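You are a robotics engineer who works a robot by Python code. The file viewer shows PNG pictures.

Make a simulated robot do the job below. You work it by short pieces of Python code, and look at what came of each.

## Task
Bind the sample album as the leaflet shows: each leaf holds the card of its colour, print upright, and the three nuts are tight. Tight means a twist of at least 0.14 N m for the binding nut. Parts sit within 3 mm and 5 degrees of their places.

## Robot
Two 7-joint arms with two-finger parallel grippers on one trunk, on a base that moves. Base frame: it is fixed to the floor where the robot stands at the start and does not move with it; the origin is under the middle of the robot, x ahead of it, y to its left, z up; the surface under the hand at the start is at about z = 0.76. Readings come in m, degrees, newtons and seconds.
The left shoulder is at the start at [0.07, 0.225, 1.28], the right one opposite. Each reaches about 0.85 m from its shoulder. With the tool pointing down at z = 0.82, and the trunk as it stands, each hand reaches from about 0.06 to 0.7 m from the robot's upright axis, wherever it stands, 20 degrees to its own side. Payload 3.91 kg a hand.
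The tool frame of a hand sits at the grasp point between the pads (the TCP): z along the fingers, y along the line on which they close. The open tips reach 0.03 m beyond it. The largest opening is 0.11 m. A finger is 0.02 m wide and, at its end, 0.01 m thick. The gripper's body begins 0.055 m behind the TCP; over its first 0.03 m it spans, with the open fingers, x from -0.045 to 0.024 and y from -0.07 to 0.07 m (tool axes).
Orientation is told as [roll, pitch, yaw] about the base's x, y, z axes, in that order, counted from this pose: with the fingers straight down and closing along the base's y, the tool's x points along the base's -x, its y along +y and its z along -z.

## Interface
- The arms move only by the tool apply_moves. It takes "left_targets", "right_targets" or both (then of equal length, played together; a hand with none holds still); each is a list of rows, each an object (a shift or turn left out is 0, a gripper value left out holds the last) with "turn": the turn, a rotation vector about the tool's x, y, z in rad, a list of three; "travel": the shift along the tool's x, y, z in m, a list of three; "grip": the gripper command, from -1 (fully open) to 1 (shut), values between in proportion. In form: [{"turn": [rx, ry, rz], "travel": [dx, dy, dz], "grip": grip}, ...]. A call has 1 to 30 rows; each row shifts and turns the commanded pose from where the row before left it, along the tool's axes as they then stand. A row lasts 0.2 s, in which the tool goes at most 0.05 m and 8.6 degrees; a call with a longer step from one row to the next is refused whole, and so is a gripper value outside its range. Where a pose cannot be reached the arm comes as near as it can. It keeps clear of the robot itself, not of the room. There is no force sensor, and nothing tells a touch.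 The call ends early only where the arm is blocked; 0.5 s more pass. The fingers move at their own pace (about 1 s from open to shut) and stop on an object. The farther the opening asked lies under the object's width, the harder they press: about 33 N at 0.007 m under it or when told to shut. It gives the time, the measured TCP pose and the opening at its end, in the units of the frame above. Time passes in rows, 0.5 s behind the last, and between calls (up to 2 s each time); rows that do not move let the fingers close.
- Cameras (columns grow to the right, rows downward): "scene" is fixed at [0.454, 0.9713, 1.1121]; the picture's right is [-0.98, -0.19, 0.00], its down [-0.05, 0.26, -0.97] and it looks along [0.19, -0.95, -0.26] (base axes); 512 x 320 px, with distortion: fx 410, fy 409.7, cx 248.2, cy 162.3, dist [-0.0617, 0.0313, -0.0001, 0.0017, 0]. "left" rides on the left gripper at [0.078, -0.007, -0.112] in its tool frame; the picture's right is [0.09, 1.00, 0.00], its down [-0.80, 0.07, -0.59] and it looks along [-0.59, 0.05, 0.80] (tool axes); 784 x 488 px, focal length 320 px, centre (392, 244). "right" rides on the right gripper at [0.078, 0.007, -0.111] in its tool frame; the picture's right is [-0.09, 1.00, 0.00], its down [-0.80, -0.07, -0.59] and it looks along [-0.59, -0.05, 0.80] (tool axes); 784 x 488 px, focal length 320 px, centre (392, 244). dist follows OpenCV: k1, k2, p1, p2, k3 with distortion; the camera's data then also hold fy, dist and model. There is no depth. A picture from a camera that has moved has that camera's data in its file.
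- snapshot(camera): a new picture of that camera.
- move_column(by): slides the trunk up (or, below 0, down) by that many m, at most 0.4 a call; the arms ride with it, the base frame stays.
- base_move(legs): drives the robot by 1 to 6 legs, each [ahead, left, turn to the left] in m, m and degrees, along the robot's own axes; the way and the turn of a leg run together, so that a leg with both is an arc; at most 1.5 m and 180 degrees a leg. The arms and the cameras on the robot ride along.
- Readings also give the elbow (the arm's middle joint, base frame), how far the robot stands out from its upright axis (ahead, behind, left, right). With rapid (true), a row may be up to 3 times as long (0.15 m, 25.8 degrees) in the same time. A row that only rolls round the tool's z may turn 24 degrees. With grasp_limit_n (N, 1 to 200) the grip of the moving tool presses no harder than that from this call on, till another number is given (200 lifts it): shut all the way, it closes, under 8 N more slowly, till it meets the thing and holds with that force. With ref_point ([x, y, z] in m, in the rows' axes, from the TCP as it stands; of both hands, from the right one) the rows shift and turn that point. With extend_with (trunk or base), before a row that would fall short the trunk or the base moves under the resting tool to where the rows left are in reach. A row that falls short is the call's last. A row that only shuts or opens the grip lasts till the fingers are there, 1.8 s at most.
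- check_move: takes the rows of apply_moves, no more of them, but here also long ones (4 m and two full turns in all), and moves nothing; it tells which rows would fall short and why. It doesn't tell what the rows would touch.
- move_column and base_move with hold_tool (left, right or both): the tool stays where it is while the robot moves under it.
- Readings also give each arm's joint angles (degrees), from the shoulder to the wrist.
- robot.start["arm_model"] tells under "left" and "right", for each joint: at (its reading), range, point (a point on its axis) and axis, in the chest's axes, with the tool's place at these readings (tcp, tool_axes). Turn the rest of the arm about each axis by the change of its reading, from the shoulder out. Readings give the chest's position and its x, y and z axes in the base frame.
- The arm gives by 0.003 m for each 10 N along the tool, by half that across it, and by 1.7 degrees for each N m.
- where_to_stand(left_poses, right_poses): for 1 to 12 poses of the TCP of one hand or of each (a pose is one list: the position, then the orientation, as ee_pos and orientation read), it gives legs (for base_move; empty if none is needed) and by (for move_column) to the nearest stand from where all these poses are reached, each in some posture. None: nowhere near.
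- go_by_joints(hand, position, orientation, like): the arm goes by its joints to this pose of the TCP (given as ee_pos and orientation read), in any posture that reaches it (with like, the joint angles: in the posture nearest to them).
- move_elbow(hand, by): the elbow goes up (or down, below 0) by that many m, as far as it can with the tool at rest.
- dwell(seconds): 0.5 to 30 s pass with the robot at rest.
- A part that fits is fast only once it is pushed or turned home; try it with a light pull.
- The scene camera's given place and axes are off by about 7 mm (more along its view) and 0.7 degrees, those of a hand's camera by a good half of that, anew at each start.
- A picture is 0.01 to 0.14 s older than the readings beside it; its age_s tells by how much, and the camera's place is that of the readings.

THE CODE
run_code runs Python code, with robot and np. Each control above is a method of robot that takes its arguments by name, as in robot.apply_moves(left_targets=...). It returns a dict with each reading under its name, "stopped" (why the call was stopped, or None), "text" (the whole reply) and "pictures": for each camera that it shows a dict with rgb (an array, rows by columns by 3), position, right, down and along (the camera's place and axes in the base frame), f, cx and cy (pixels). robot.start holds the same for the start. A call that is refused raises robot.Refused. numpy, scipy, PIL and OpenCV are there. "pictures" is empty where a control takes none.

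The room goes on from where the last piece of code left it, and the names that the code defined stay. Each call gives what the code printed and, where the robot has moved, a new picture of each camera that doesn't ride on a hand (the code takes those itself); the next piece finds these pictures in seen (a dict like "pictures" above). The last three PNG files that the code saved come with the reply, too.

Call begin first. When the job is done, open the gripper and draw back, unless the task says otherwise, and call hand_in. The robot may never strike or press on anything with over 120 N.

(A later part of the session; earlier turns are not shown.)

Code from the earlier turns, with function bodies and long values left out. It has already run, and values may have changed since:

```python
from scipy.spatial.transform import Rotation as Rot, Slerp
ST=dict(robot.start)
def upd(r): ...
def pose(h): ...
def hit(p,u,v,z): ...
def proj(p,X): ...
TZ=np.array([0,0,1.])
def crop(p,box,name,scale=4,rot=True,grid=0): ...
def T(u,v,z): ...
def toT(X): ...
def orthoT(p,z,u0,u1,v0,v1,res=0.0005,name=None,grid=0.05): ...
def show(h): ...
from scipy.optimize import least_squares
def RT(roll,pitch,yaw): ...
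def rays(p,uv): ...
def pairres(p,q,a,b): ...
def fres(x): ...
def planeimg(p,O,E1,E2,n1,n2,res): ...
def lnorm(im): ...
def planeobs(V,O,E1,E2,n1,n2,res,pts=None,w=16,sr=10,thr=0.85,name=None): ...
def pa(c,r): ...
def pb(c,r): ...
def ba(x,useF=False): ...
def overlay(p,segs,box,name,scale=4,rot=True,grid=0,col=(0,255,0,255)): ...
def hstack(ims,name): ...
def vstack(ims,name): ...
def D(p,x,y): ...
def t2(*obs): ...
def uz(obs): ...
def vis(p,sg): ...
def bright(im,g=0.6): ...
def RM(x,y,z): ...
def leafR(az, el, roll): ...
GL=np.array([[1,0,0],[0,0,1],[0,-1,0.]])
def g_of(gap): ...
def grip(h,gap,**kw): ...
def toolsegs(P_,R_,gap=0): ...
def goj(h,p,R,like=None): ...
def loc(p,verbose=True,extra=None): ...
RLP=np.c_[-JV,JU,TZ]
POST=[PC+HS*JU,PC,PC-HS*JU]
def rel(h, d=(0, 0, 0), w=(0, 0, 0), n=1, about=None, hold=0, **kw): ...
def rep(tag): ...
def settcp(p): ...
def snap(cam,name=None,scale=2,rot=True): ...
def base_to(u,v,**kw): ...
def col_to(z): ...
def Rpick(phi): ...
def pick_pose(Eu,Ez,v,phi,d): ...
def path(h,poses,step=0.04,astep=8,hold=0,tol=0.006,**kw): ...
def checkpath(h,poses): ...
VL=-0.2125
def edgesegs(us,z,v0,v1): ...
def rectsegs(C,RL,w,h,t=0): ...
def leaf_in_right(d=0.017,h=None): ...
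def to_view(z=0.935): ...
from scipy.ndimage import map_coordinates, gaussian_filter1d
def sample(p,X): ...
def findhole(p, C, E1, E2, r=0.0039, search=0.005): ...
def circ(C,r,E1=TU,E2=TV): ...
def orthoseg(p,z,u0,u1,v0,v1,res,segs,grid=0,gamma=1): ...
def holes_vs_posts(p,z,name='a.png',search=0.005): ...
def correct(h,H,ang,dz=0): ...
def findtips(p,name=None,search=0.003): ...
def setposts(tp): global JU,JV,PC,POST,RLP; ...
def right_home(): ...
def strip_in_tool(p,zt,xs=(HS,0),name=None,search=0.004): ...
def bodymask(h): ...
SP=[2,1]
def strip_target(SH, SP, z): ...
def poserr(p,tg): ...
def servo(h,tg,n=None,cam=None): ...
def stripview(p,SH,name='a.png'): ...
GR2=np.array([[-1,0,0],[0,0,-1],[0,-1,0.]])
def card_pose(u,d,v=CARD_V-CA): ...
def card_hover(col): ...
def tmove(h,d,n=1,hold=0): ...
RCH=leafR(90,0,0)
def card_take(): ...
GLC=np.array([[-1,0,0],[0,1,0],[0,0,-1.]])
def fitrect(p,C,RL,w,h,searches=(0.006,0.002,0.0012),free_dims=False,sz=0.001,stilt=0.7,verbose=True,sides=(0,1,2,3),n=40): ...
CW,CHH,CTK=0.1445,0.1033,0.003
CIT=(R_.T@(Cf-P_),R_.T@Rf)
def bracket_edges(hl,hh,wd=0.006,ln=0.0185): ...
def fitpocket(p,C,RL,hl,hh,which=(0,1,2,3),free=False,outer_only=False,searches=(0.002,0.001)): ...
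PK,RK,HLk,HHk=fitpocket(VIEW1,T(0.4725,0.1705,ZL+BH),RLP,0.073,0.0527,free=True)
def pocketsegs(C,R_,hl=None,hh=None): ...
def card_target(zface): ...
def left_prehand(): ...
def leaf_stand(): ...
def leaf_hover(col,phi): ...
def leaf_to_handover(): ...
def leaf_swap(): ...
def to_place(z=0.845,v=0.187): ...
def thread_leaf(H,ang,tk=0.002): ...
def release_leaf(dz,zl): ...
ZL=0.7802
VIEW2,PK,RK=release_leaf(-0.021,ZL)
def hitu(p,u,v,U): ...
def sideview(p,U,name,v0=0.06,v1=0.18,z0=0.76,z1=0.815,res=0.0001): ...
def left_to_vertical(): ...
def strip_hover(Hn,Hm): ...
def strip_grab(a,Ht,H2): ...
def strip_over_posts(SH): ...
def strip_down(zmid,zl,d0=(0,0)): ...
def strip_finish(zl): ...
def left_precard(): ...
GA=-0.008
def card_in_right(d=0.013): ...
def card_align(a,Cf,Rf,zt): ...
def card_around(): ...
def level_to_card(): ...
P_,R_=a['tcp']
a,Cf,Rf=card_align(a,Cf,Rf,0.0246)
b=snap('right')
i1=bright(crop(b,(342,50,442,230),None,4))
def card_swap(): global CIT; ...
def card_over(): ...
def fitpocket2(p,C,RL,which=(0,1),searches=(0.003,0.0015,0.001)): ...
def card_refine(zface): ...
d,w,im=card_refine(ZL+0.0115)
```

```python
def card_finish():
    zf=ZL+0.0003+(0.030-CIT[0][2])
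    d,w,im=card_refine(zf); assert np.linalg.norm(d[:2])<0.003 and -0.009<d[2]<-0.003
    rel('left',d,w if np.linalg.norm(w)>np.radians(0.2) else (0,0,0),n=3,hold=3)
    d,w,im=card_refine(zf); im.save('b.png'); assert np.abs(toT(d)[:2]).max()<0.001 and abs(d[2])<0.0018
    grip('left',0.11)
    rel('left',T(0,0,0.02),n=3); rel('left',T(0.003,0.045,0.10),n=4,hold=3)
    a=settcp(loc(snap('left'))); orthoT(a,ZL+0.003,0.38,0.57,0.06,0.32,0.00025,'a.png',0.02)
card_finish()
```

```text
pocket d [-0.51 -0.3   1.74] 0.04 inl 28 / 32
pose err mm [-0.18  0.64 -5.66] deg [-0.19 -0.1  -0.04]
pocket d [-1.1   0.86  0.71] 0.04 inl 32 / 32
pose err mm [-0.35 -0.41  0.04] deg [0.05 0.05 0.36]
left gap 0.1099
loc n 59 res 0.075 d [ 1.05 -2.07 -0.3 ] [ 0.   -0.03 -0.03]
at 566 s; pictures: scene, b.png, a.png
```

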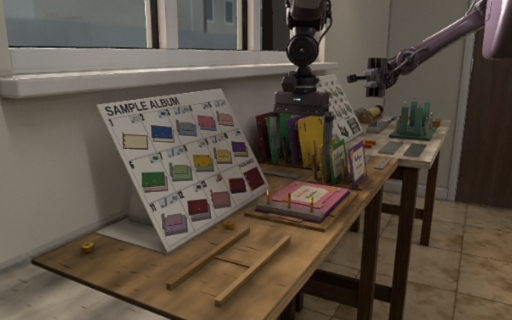

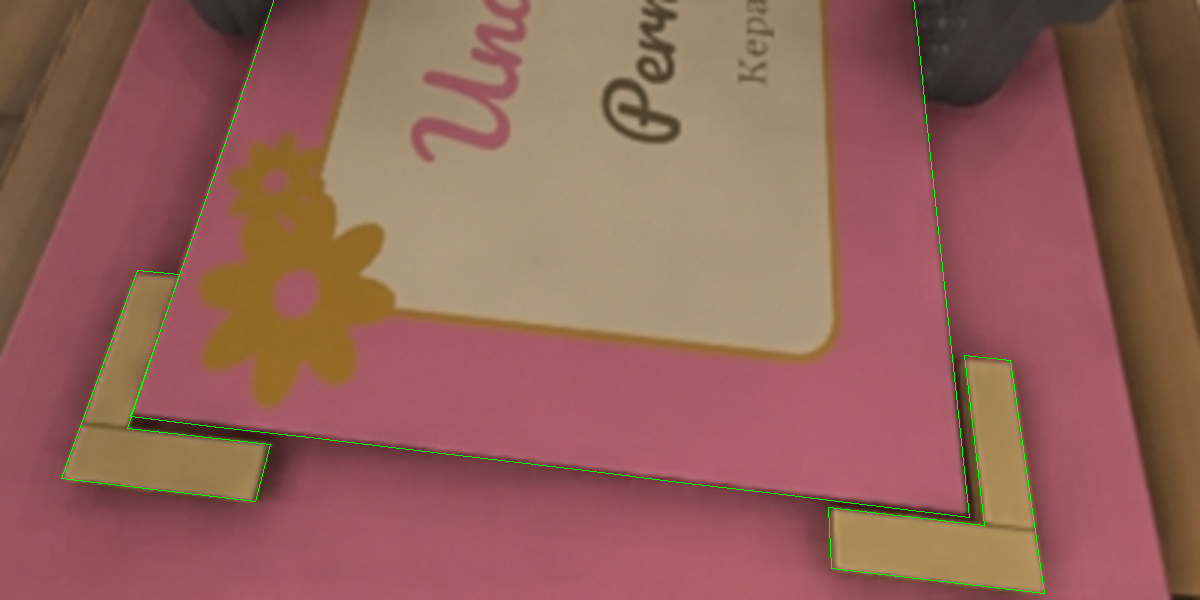

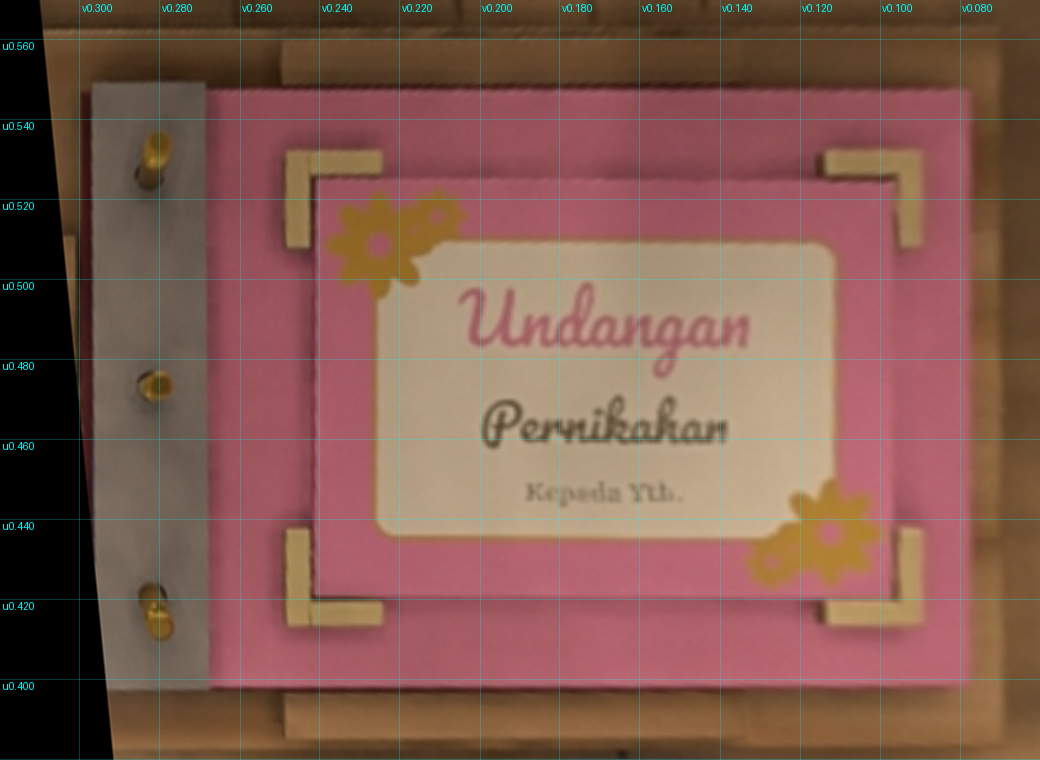

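```python
def to_leaf_rack(gap):
    left_prehand()
    path('right',[(T(0.44,-0.09,1.07),RT(0,0,135),gap),(T(0.44,-0.09,1.07),RT(0,0,90))])
    leaf_stand()
to_leaf_rack(0.02)
checkpath('right',[pick_pose(0.62,0.97,VL,30,0),pick_pose(0.729,0.916,VL,30,-0.012),pick_pose(0.724,0.916,VL,30,0.013),pick_pose(0.691,0.9175,VL,4.5,0.017),pick_pose(0.682,1.0,VL,5,0.017),pick_pose(0.668,1.088,VL,5,0.017)])
path('right',[pick_pose(0.62,0.97,VL,30,0),pick_pose(0.729,0.916,VL,30,-0.05)],hold=1)
path('right',[pick_pose(0.729,0.916,VL,30,-0.012)],step=0.01,hold=1)
a=snap('right'); overlay(a,edgesegs([0.729,0.7655],0.916,-0.30,-0.1035)+toolsegs(*a['tcp'],ST['right_finger_gap']),(192,0,592,300),'a.png',3)
```

```text
left T [0.4296 0.2693 1.0824] [46.3, -89.6, -154.0] gap 0.038 q [74.3, 73.7, -106.4, 108.7, 8.0, 54.7, 64.7] stop None
right T [ 0.4396 -0.0882  1.07  ] [0.2, 0.2, 71.2] gap 0.0201 q [124.2, 48.6, -121.8, 113.7, -76.8, 18.0, 61.2] stop None
base [ 0.078 -0.03 ] -18.5 None
every row is in reach
right T [ 0.6861 -0.213   0.9859] [-30.2, 0.1, 71.8] gap 0.0201 q [107.0, 35.7, -124.9, 96.3, -48.2, -15.0, 58.1] stop None
right T [ 0.7097 -0.2128  0.9516] [-30.2, 0.1, 71.8] gap 0.0201 q [101.6, 32.2, -125.3, 88.5, -44.1, -14.6, 55.0] stop None
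at 580 s; pictures: scene, a.png
```

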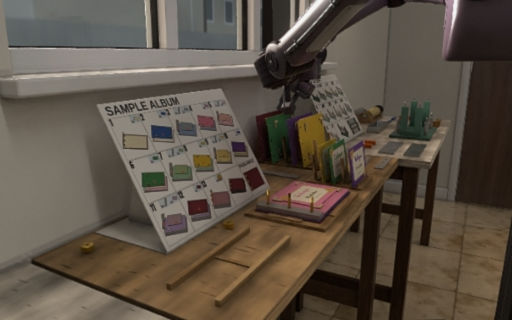

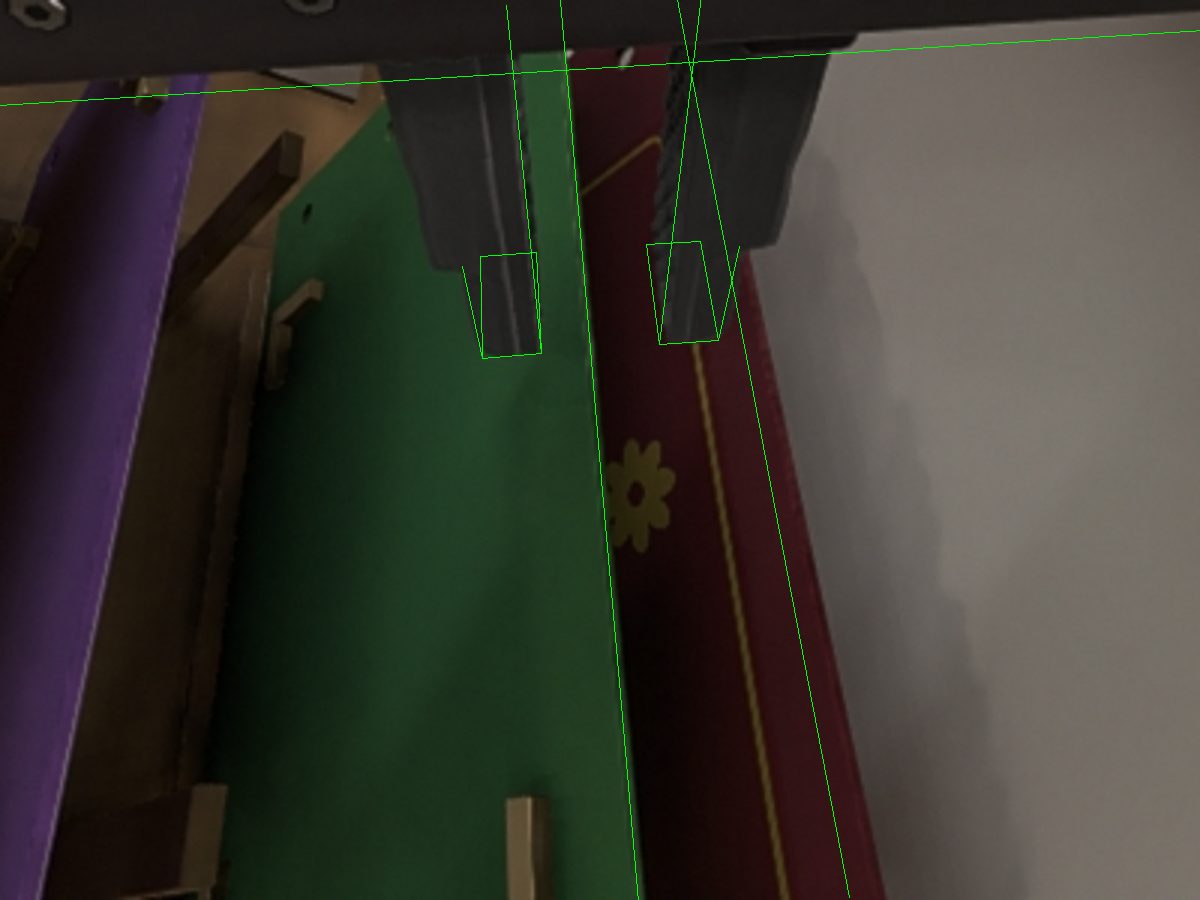

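```python
def C3(p,x,y,box=(192,0,592,300),s=3): return p,box[2]-x/s-.5,box[3]-y/s-.5
for xy in[(283,131),(304,135),(197,785),(226,785)]:
    print([np.round(toT(hit(*C3(a,*xy),z)),4).tolist() for z in(0.83,0.84,0.85,0.86)])
path('right',[pick_pose(0.7265,0.916,VL,30,0.002),pick_pose(0.7235,0.916,VL,30,0.012)],step=0.005,hold=1)
a2=snap('right'); i1=overlay(a2,edgesegs([0.729],0.916,-0.30,-0.1035),(292,0,592,300),None,2)
path('right',[pick_pose(0.710,0.9175,VL,18,0.015)+(0.015,)],step=0.003,astep=2.5,hold=1)
a3=snap('right'); hstack([i1,overlay(a3,edgesegs([0.717],0.9175,-0.30,-0.1035),(292,0,592,300),None,2)],'a.png')
```

```text
[[0.6868, -0.1177, 0.83], [0.6849, -0.1258, 0.84], [0.683, -0.1339, 0.85], [0.6811, -0.1419, 0.86]]
[[0.6927, -0.1172, 0.83], [0.6905, -0.1253, 0.84], [0.6883, -0.1334, 0.85], [0.6862, -0.1415, 0.86]]
[[0.6884, -0.2744, 0.83], [0.6864, -0.2753, 0.84], [0.6845, -0.2763, 0.85], [0.6825, -0.2772, 0.86]]
[[0.6937, -0.2746, 0.83], [0.6915, -0.2755, 0.84], [0.6892, -0.2764, 0.85], [0.687, -0.2774, 0.86]]
right T [ 0.7139 -0.2108  0.9309] [-29.6, -0.3, 71.8] gap 0.0201 q [98.7, 31.1, -125.5, 85.4, -41.8, -14.6, 53.7] stop None
right T [ 0.7061 -0.2127  0.9336] [-18.1, 0.1, 71.5] gap 0.0151 q [98.8, 27.3, -123.4, 78.0, -51.4, -1.1, 52.9] stop None
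at 583 s; pictures: scene, a.png
```

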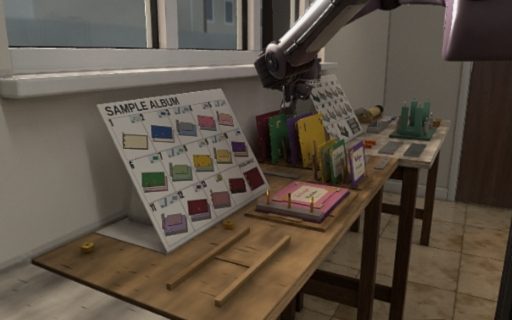

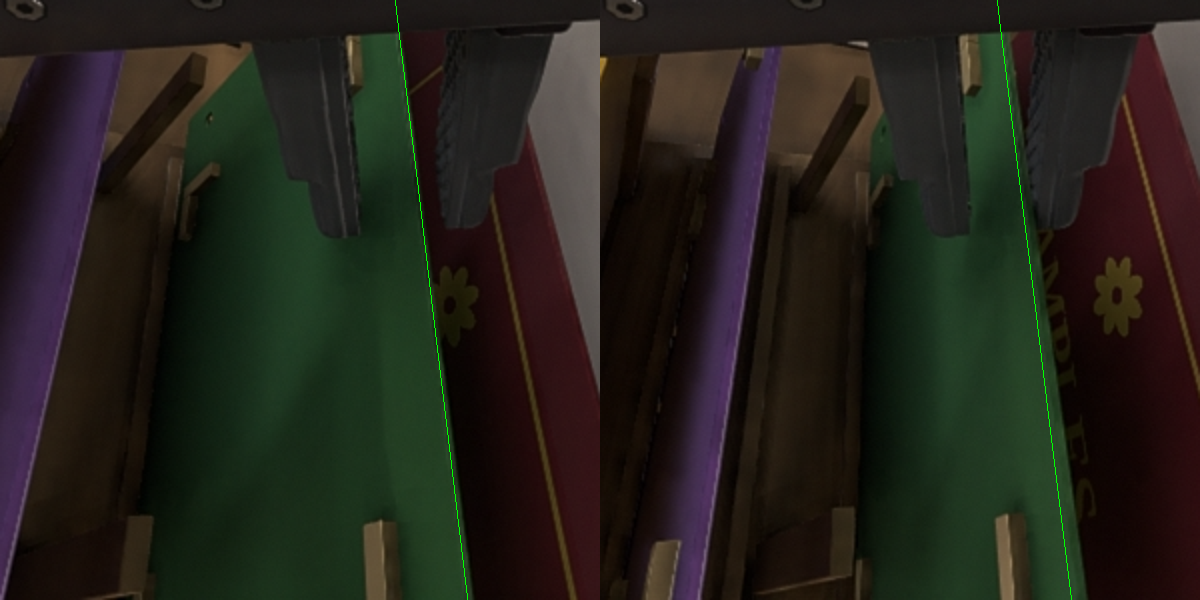

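```python
path('right',[pick_pose(0.700,0.918,VL,10,0.017)+(0.011,),pick_pose(0.692,0.918,VL,4,0.017)+(0.007,)],step=0.003,astep=2.5,hold=2)
a2=snap('right'); i1=overlay(a2,edgesegs([0.692],0.918,-0.30,-0.1035),(292,0,592,300),None,2)
grip('right',0); assert ST['right_finger_gap']>0.0004
path('right',[pick_pose(0.690,0.95,VL,5.5,0.017),pick_pose(0.686,1.01,VL,6,0.017)],step=0.008,hold=1)
a3=snap('right'); hstack([i1,crop(a3,(292,0,592,300),None,2)],'a.png')
```

```text
right T [ 0.6913 -0.2116  0.9301] [-4.1, -0.1, 71.7] gap 0.0068 q [97.4, 20.7, -123.1, 65.8, -61.2, 15.2, 48.1] stop None
right gap 0.0012
right T [ 0.6841 -0.2128  1.0248] [-6.0, 0.0, 71.7] gap 0.0012 q [107.1, 25.3, -119.3, 74.5, -68.7, 15.8, 49.5] stop None
at 589 s; pictures: scene, a.png
```

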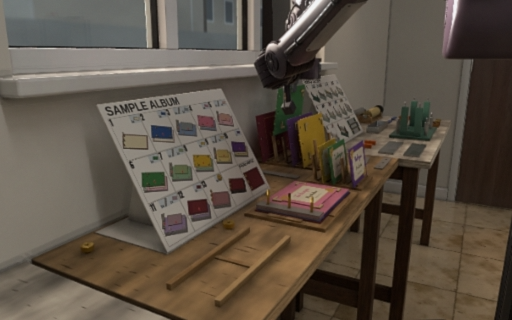

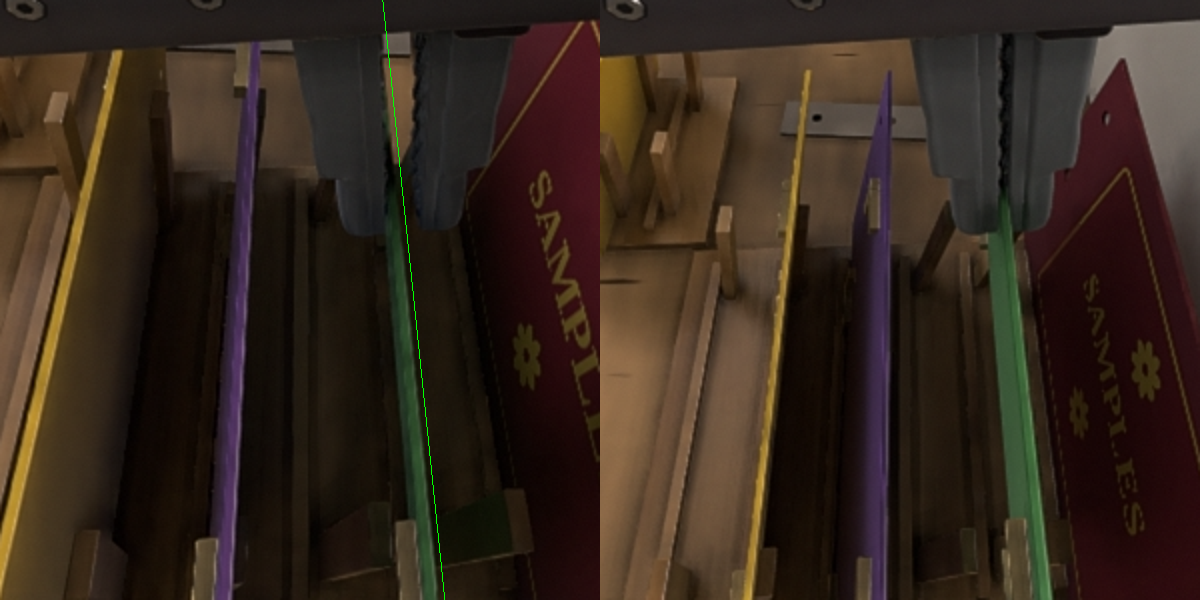

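```python
path('right',[pick_pose(0.668,1.09,VL,6,0.017)],step=0.015)
b=leaf_to_handover()
```

```text
right T [ 0.6682 -0.2121  1.1029] [-6.1, 0.0, 71.8] gap 0.0012 q [119.1, 26.3, -121.3, 80.3, -73.0, 23.4, 51.6] stop None
right T [ 0.5001 -0.1617  1.0889] [91.5, -89.6, -19.7] gap 0.0012 q [78.9, 74.8, -111.8, 111.3, 9.4, 54.4, 65.6] stop None
base [-0.001  0.137] -18.4 None
right T [0.4203 0.0347 1.0287] [173.2, -89.9, -101.5] gap 0.0012 q [78.1, 72.3, -111.0, 112.8, 9.9, 50.5, 65.5] stop None
left T [0.4198 0.2111 1.0287] [8.9, -89.5, -117.3] gap 0.0302 q [75.0, 69.3, -107.0, 114.1, 8.1, 45.5, 64.6] stop None
at 601 s; pictures: scene, a.png
```

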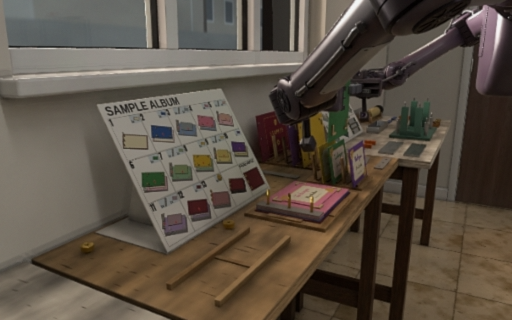

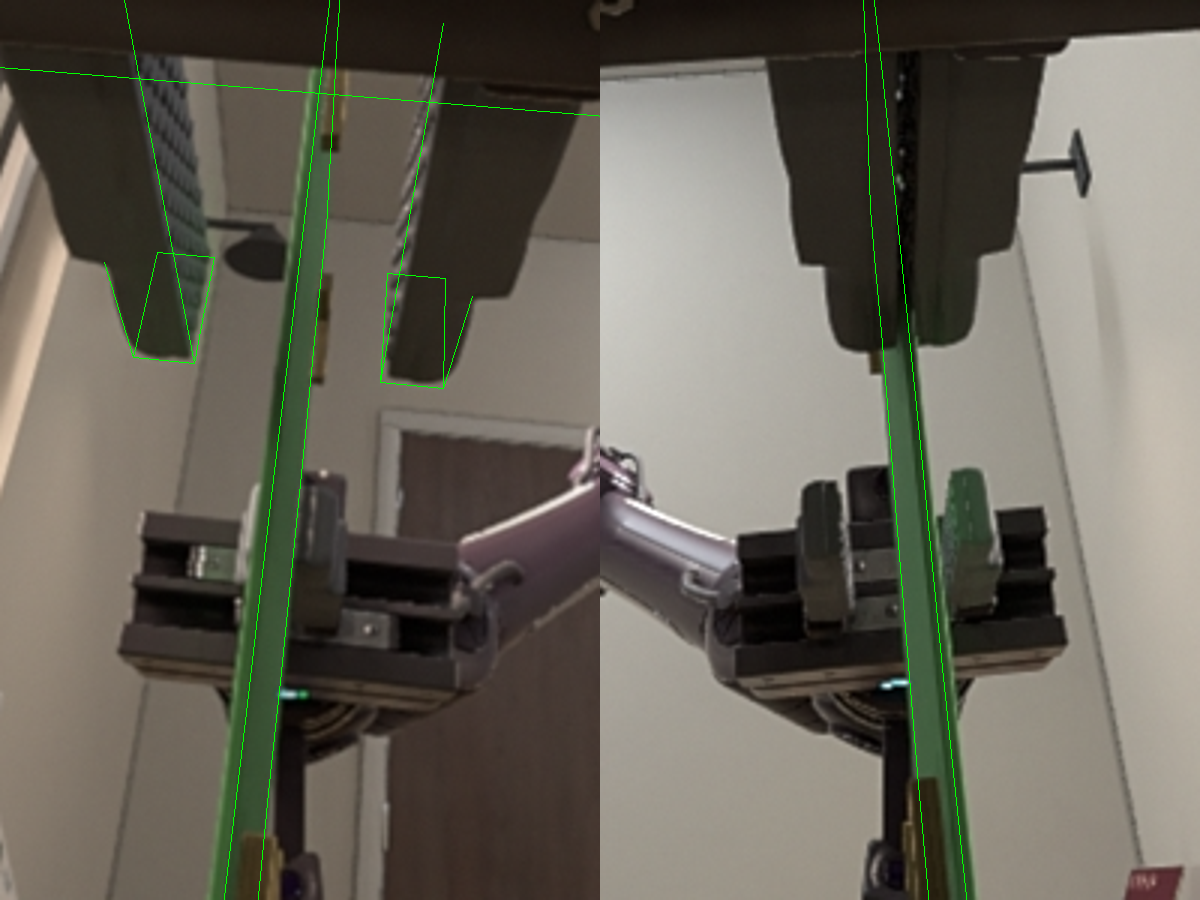

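```python
def to_place(z=0.845,v=0.185):
    for tg in[(T(0.425,0.245,0.985),RLP@GL),(T(0.386,v,0.90),RLP@GL)]:
        try: path('left',[tg],step=0.03,astep=6)
        except RuntimeError:
            P_,R_=pose('left'); assert np.linalg.norm(P_-tg[0])<0.012 and np.linalg.norm(Rot.from_matrix(R_.T@tg[1]).as_rotvec())<0.1
    path('left',[(T(0.386,v,z),RLP@GL)],step=0.02)
def leaf_hover_posts():
    leaf_swap(); to_place(); to_view(0.945)
    a=settcp(loc(snap('right')))
    H,ang=holes_vs_posts(a,0.845,'b.png',0.006)
    b=snap('left'); hstack([crop(a,(192,0,592,300),None,2),bright(crop(b,(330,0,620,300),None,2),0.7)],'c.png'); return H,ang
H,ang=leaf_hover_posts()
```

```text
left gap 0.001
right gap 0.03
left T [0.4198 0.2107 1.0284] [-2.1, -89.5, -106.4] gap 0.001 q [29.5, 64.9, -49.3, 113.6, -23.3, 44.3, 50.4] stop None
left T [0.4252 0.2421 0.9852] [-89.8, 0.4, 72.1] gap 0.001 q [-26.0, 18.4, -43.2, 130.8, 46.3, -3.0, 79.8] stop None
left T [0.3851 0.1859 0.8994] [-90.2, 0.0, 71.7] gap 0.001 q [-28.7, 11.8, -49.2, 113.9, 48.3, 13.4, 83.3] stop None
left T [0.3888 0.1852 0.8463] [-90.3, -0.2, 72.0] gap 0.001 q [-26.6, 9.5, -47.6, 102.6, 48.8, 18.4, 90.2] stop None
right T [0.4777 0.2327 0.9444] [0.1, -0.3, -108.3] gap 0.11 q [114.1, -12.7, -124.7, 76.7, -55.5, 31.4, -88.4] stop None
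loc n 59 res 0.054 d [-0.29 -0.29 -1.26] [ 0.03  0.05 -0.  ]
holes r [np.float64(3.91), np.float64(3.63), np.float64(3.91)] res [0.08, 0.06, 0.06] z from spacing 0.847 err mm [[2.9, 0.75], [2.95, 0.4], [2.91, -0.07]] ang 0.45
at 623 s; pictures: scene, b.png, c.png
```

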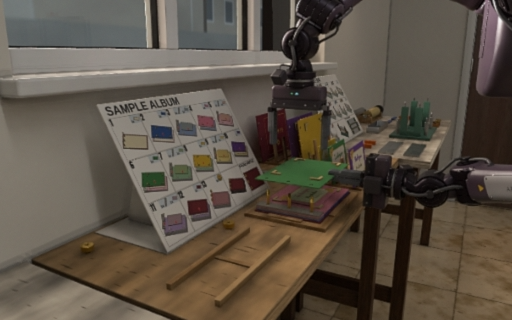

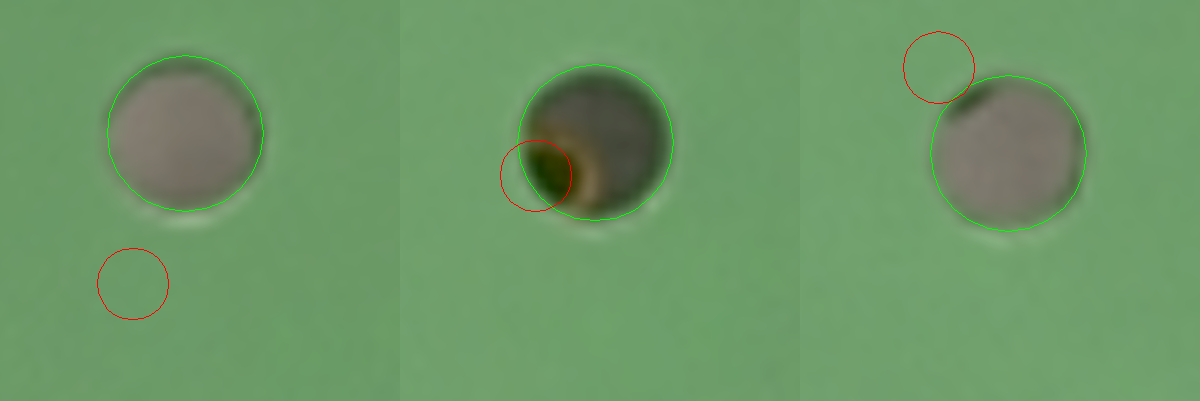

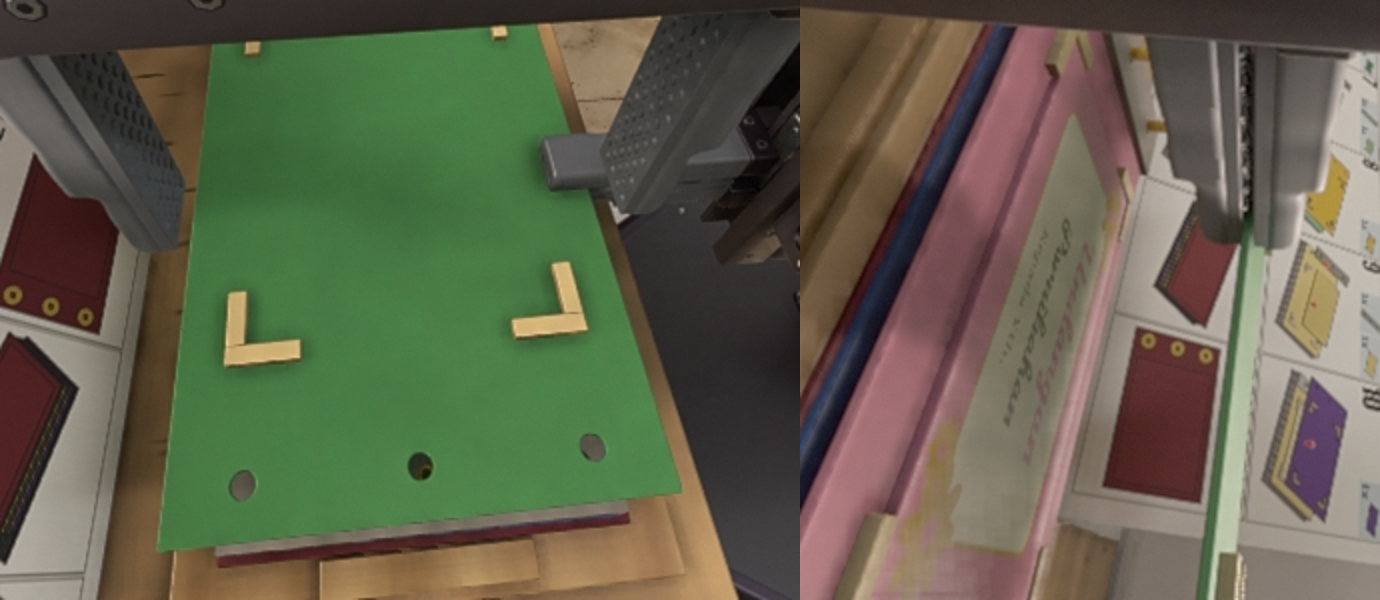

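```python
def thread_leaf(H,ang,tk=0.002,zend=0.8145):
    zh=0.8245+tk/2
    correct('left',H,ang,zh-H[1,2])
    for it in range(3):
        a=settcp(loc(snap('right'),False)); H,ang=holes_vs_posts(a,zh,None,0.003)
        e=np.abs(toT(H-np.array(POST))[:,:2]).max()
        if e<0.0013: break
        correct('left',H,ang,0)
    assert e<0.0013
    i1=hstack([orthoseg(a,zh,toT(X)[0]-0.008,toT(X)[0]+0.008,0.275,0.291,0.00005,[(circ(X,0.002),(255,0,0,255))],gamma=0.7) for X in POST],None)
    H=np.array(POST)+0.7*(H-np.array(POST))
    correct('left',H,0,zend-zh)
    a=settcp(loc(snap('right'),False)); show('left')
    i2=hstack([orthoseg(a,zend,toT(X)[0]-0.008,toT(X)[0]+0.008,0.275,0.291,0.00005,[(circ(X,0.002),(255,0,0,255))],gamma=0.7) for X in POST],None)
    vstack([i1,i2],'a.png')
thread_leaf(H,ang)
```

```text
holes r [np.float64(3.79), np.float64(3.49), np.float64(3.7)] res [0.05, 0.07, 0.1] z from spacing 0.8245 err mm [[0.49, -0.83], [0.29, -0.63], [0.49, -0.81]] ang -0.01
left T [0.3828 0.1859 0.813 ] [-89.8, -0.1, 71.5] gap 0.001 q [-26.2, 8.0, -46.2, 96.2, 48.0, 21.9, 93.7] stop None
at 626 s; pictures: scene, a.png
```

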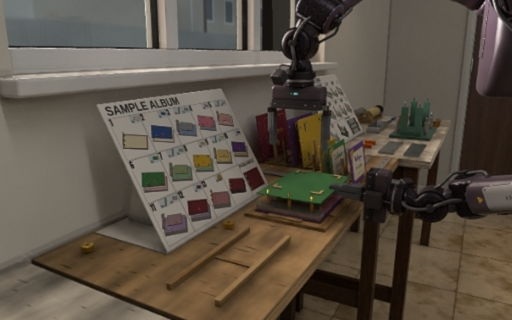

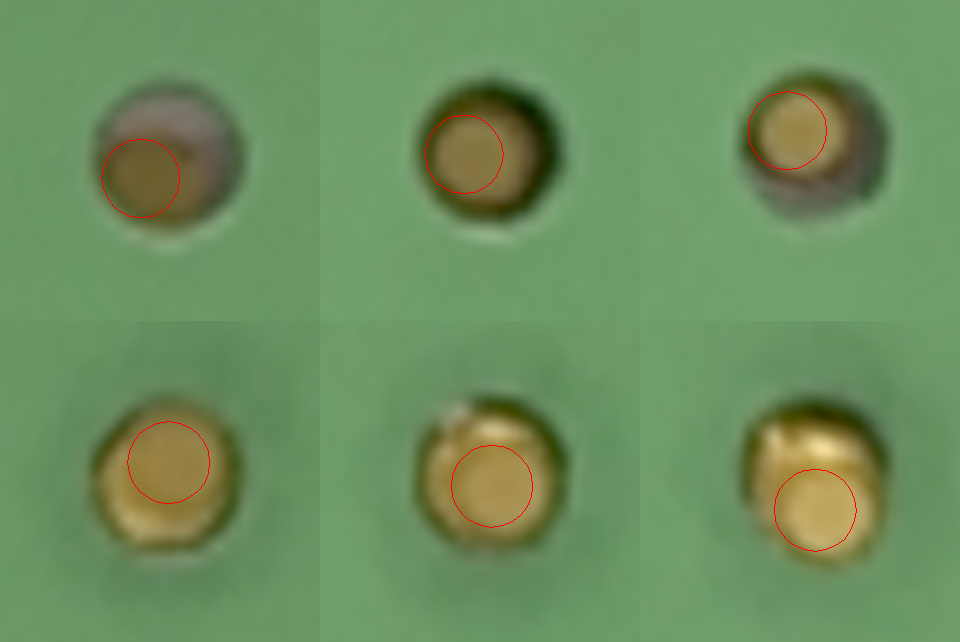

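```python
ZL=0.7862
VIEW3,PK,RK=release_leaf(-0.016,ZL)
b=settcp(loc(snap('left'))); sideview(b,0.3975,'b.png',z1=0.80)
```

```text
left T [0.3847 0.1858 0.7961] [-89.9, -0.1, 71.5] gap 0.001 q [-25.5, 6.7, -45.3, 92.2, 47.7, 24.0, 95.5] stop None
every row is in reach
left gap 0.0064
left T [0.3435 0.1437 0.7962] [-89.8, -0.1, 71.5] gap 0.0063 q [-29.0, 1.9, -49.2, 89.5, 50.4, 29.4, 92.6] stop None
loc n 59 res 0.056 d [-0.18 -0.09 -1.28] [ 0.04  0.04 -0.01]
pocket [0.473  0.1687 0.7896] yaw 0.25 half 0.0734 0.0532 inl 107
loc n 66 res 0.091 d [-1.4  -0.41 -1.11] [-0.    0.02  0.03]
at 632 s; pictures: scene, a.png, b.png
```

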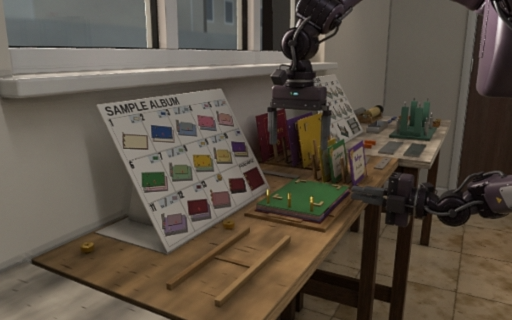

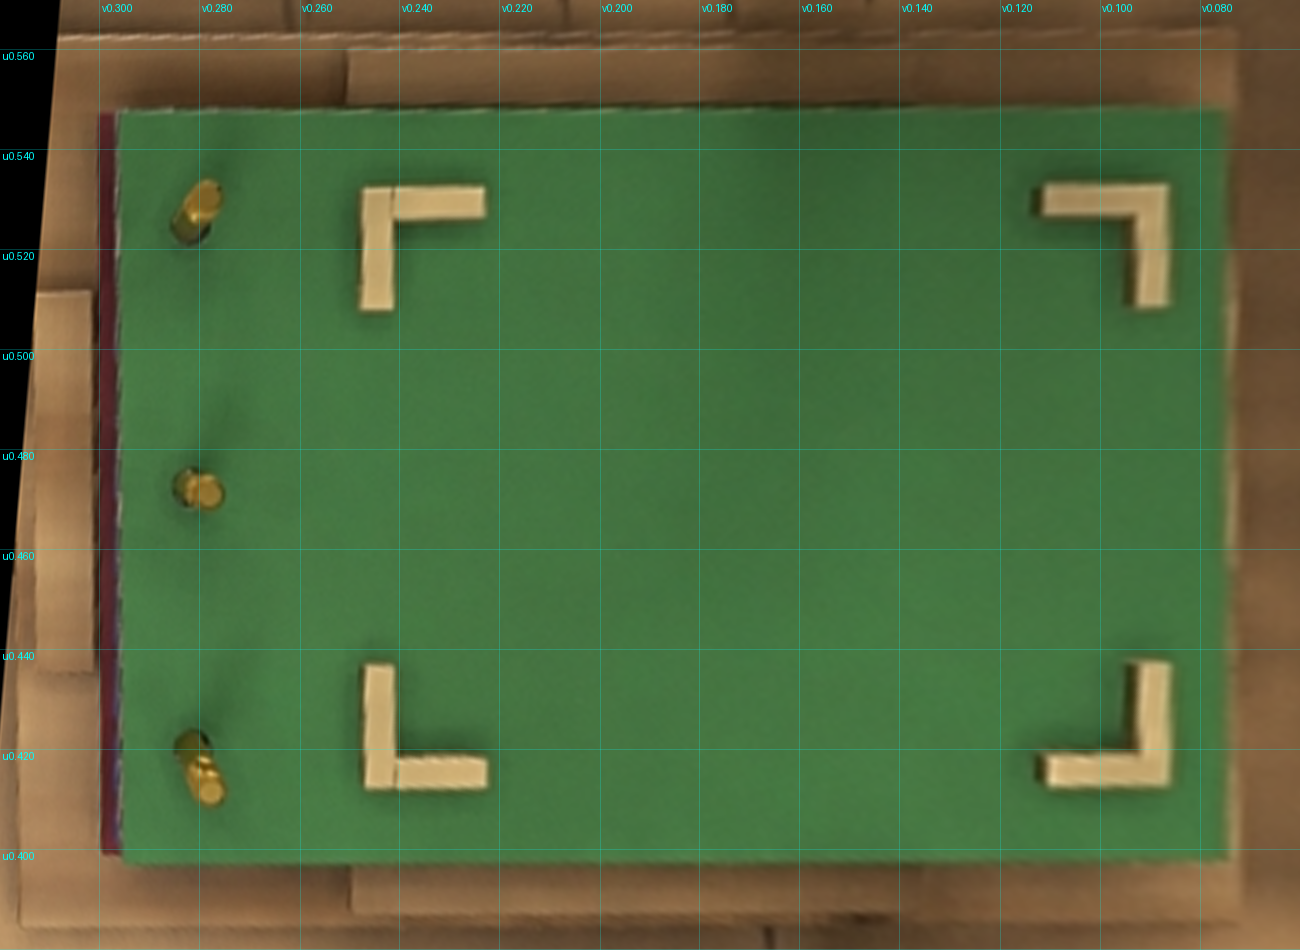

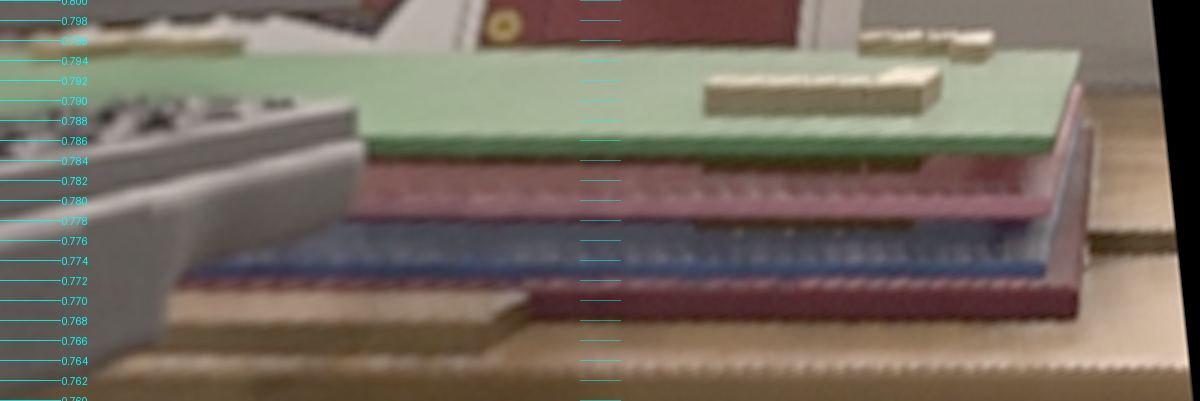

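```python
def left_vertical():
    right_home()
    path('left',[(T(0.35,0.20,0.845),RLP@GL),(T(0.42,0.26,0.95),RLP@GL)])
    path('left',[(T(0.46,0.28,1.0),RT(0,0,-45))],astep=7)
    q=ST['left_joint angles']
    if q[1]>88 or q[0]<30: goj('left',T(0.46,0.28,1.0),RT(0,0,-45),like=[105,35,-118,100,-68,8,105])
    col_to(1.28)
left_vertical()
base_to(0.07,-0.17)
a,Ht,H2=strip_hover(T(0.598,-0.016,0),T(0.650,-0.019,0))
SH=strip_grab(a,Ht,H2)
```

```text
right T [ 0.4182 -0.1021  1.0706] [-0.2, 0.0, 71.5] gap 0.11 q [139.5, 50.2, -127.1, 119.0, -78.8, 27.1, 61.4] stop None
left T [0.4182 0.2593 0.9498] [-90.3, 0.1, 71.8] gap 0.0063 q [-28.1, 22.1, -40.9, 126.6, 45.6, 1.6, 86.8] stop None
left T [0.4612 0.282  0.9999] [0.2, 0.5, -63.6] gap 0.0063 q [107.1, 37.3, -102.8, 106.1, -84.3, 12.1, 113.0] stop None
base [ 0.071 -0.172] -18.5 None
left T [ 0.6238 -0.015   0.9195] [-0.1, 0.1, -21.5] gap 0.0423 q [95.8, 25.0, -117.9, 77.7, -66.0, 10.3, 140.6] stop None
left T [ 0.6249 -0.0173  0.8089] [0.0, 0.1, -21.6] gap 0.0423 q [82.0, 18.7, -120.0, 63.5, -57.1, 6.8, 135.8] stop None
holes in tool mm [[25.28, -0.62, 45.88], [-27.51, -0.74, 45.88]] z by spacing 44.0 r [3.52, 3.3]
left T [ 0.6257 -0.018   0.7896] [-0.1, 0.1, -21.6] gap 0.0422 q [79.4, 17.0, -120.3, 59.7, -55.7, 6.9, 134.6] stop None
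holes in tool mm [[26.3, 0.32, 26.0], [-26.16, 0.11, 26.0]] z by spacing 25.2 r [3.52, 3.37]
left gap 0.0266
holes in tool mm [[26.36, -0.03, 26.0], [-26.16, 0.02, 26.0]] z by spacing 25.0 r [3.44, 3.31]
at 658 s; pictures: scene, a.png, b.png
```

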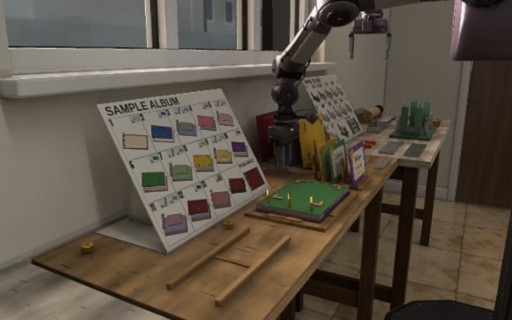

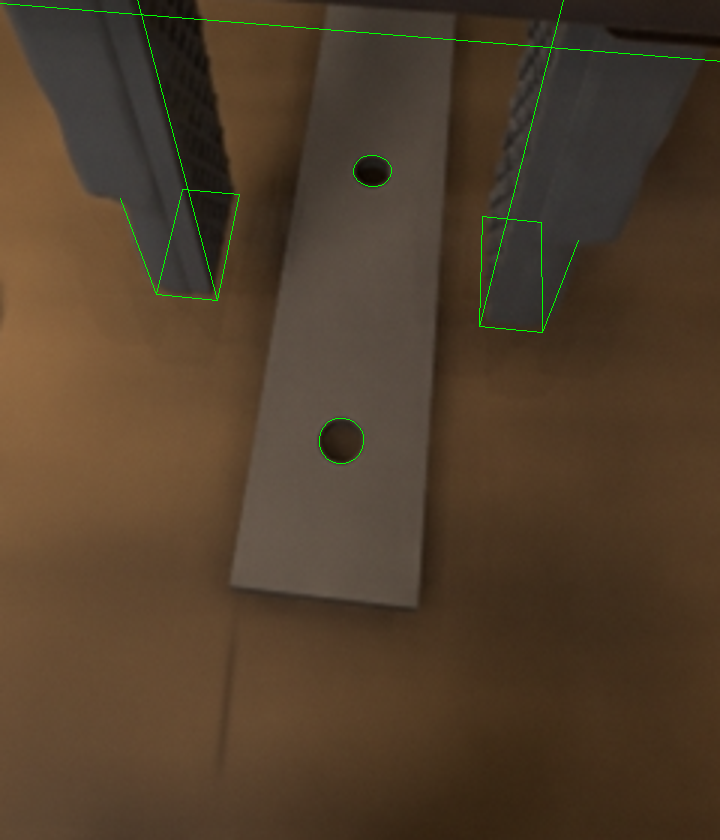

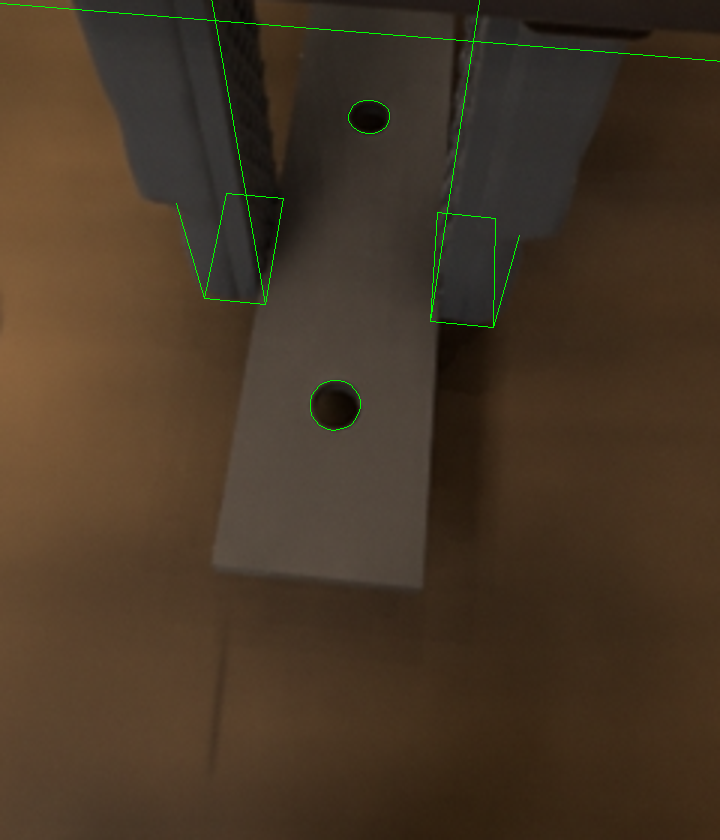

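```python
path('left',[(T(0.625,-0.015,0.93),RT(0,0,0)),(T(0.52,0.0,0.94),RT(0,0,0))],step=0.03)
base_to(0.0,0.14)
def strip_over_posts(SH):
    path('left',[strip_target(SH,SP,0.87),strip_target(SH,SP,0.84)],hold=3,step=0.03)
    a=servo('left',strip_target(SH,SP,0.8238)); stripview(a,SH); return a
SH[:,1]=[0,-0.0001]
a=strip_over_posts(SH)
```

```text
left T [5.206e-01 3.000e-04 9.405e-01] [0.0, -0.4, -18.5] gap 0.0266 q [97.0, 41.0, -113.1, 106.5, -70.6, -0.6, 154.4] stop None
base [0.001 0.138] -18.2 None
left T [0.4447 0.2846 0.8676] [-0.2, 0.1, -18.2] gap 0.0266 q [88.4, 33.5, -115.9, 98.5, -63.3, -5.2, 154.1] stop None
pose err mm [  2.29  -2.38 -16.08] deg [ 0.16 -0.12  0.22]
pose err mm [-0.65  0.7   0.6 ] deg [-0.19  0.12 -0.31]
at 666 s; pictures: scene, a.png
```

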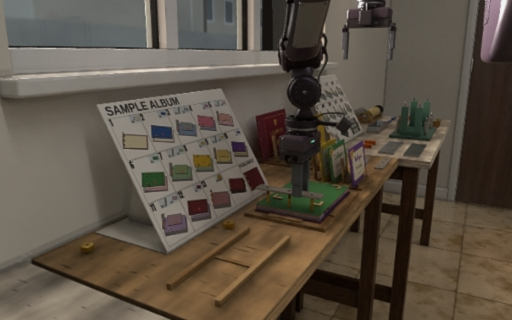

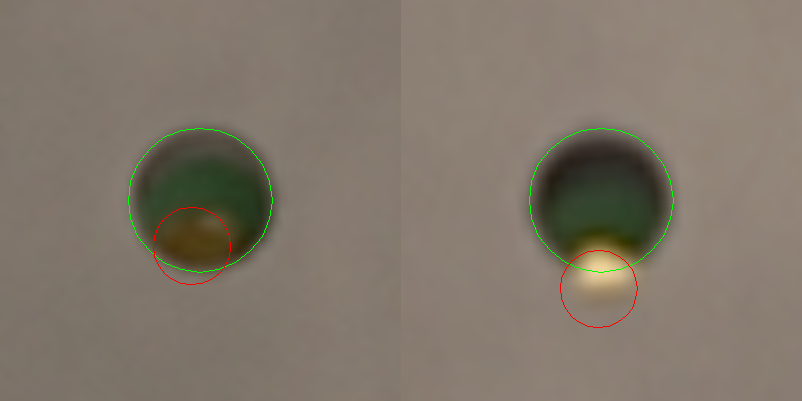

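```python
strip_down(0.8235,ZL,(-0.0005,0.0003)).save('a.png')
```

```text
pose err mm [-0.46  1.12 -6.67] deg [-0.28  0.14 -0.1 ]
hole colour [46.44 39.92 15.04]
at 668 s; pictures: scene, a.png
```

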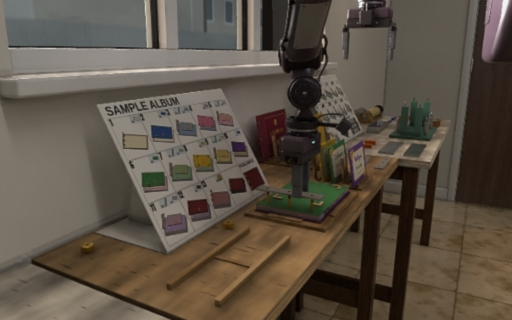

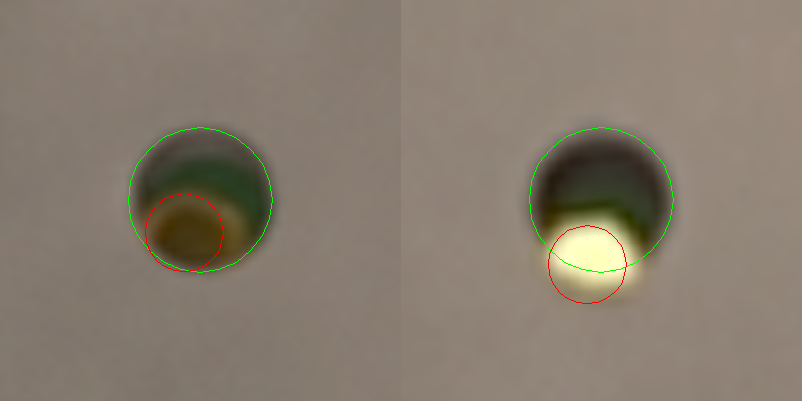

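```python
print(ST['stopped'])
rel('left',T(0,0,0.008),n=2,hold=1)
rel('left',T(-0.0004,0.0009,0),n=1,hold=3)
a=snap('left'); poserr(a,strip_target(SH,SP,0.823)); stripview(a,SH); show('left')
Ht,H2=strip_in_tool(a,0.026,(0.026,-0.026),search=0.002)
```

```text
None
pose err mm [-0.4  -0.25 -0.06] deg [-0.12  0.23 -0.39]
left T [0.4478 0.2831 0.8498] [0.1, -0.2, -17.6] gap 0.0266 q [86.0, 32.2, -116.1, 96.0, -62.2, -6.6, 153.7] stop None
holes in tool mm [[26.32, -0.14, 26.0], [-25.89, -0.1, 26.0]] z by spacing 25.8 r [3.52, 3.43]
at 669 s; pictures: scene, a.png
```

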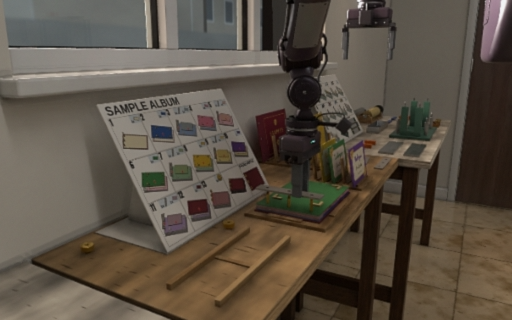

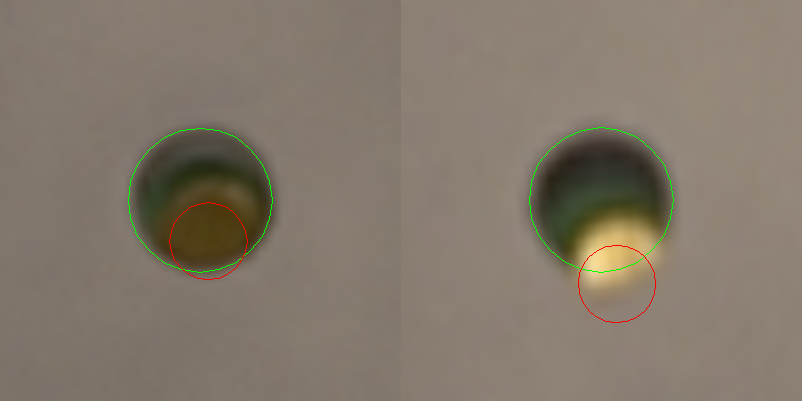

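```python
rel('left',T(0,-0.0002,-0.0045),TZ*np.radians(-0.4),n=3,about=POST[2],hold=3)
a=snap('left'); poserr(a,strip_target(SH,SP,0.8185)); stripview(a,SH); show('left')
```

```text
pose err mm [-0.42  0.61 -0.1 ] deg [-0.17  0.16  0.1 ]
left T [0.4486 0.282  0.8462] [0.1, -0.1, -18.2] gap 0.0266 q [85.6, 31.9, -116.3, 95.6, -61.7, -6.8, 153.0] stop None
at 670 s; pictures: scene, a.png
```

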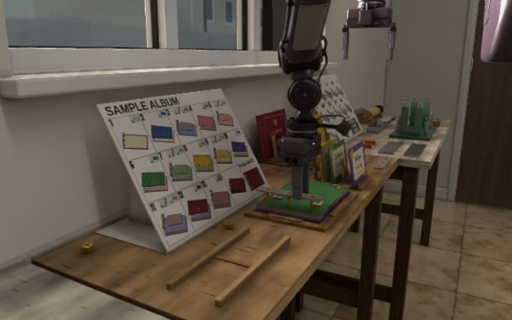

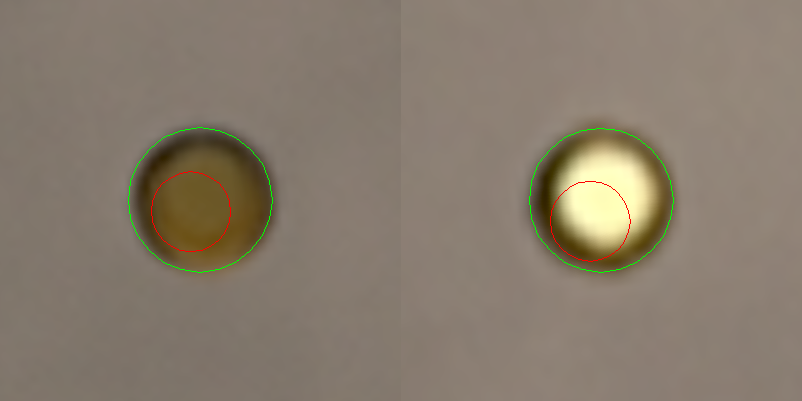

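```python
def strip_finish(zl,z0=0.815):
    rel('left',T(0,0,-0.005),n=2,hold=2); a=snap('left'); d,w=poserr(a,strip_target(SH,SP,z0-0.005)); assert d[2]>-0.002
    rel('left',T(0,0,zl+0.003-(z0-0.005)),n=6,hold=2)
    a=snap('left'); d,w=poserr(a,strip_target(SH,SP,zl+0.003)); i1=crop(a,(272,0,512,280),None,2); assert d[2]>-0.0025
    grip('left',0.036); rel('left',T(0,0,0.07),n=4,hold=1)
    a=snap('left'); hstack([i1,crop(a,(200,0,512,280),None,2)],'b.png')
strip_finish(ZL,0.8183)
left_precard()
a=card_hover('green')
```

```text
pose err mm [0.86 0.11 0.02] deg [-0.24  0.07  0.27]
pose err mm [ 0.11  0.22 -0.38] deg [-0.18  0.03  0.08]
left gap 0.0356
left T [0.4398 0.2976 1.0494] [-0.4, 0.0, 161.5] gap 0.11 q [125.8, 34.4, -127.4, 114.1, -64.6, 20.1, -15.7] stop None
right T [ 0.4846 -0.0899  0.9116] [-10.9, -0.2, -108.0] gap 0.0144 q [100.8, 33.5, -128.3, 86.2, -65.2, 19.3, -129.4] stop None
at 688 s; pictures: scene, b.png, a.png
```

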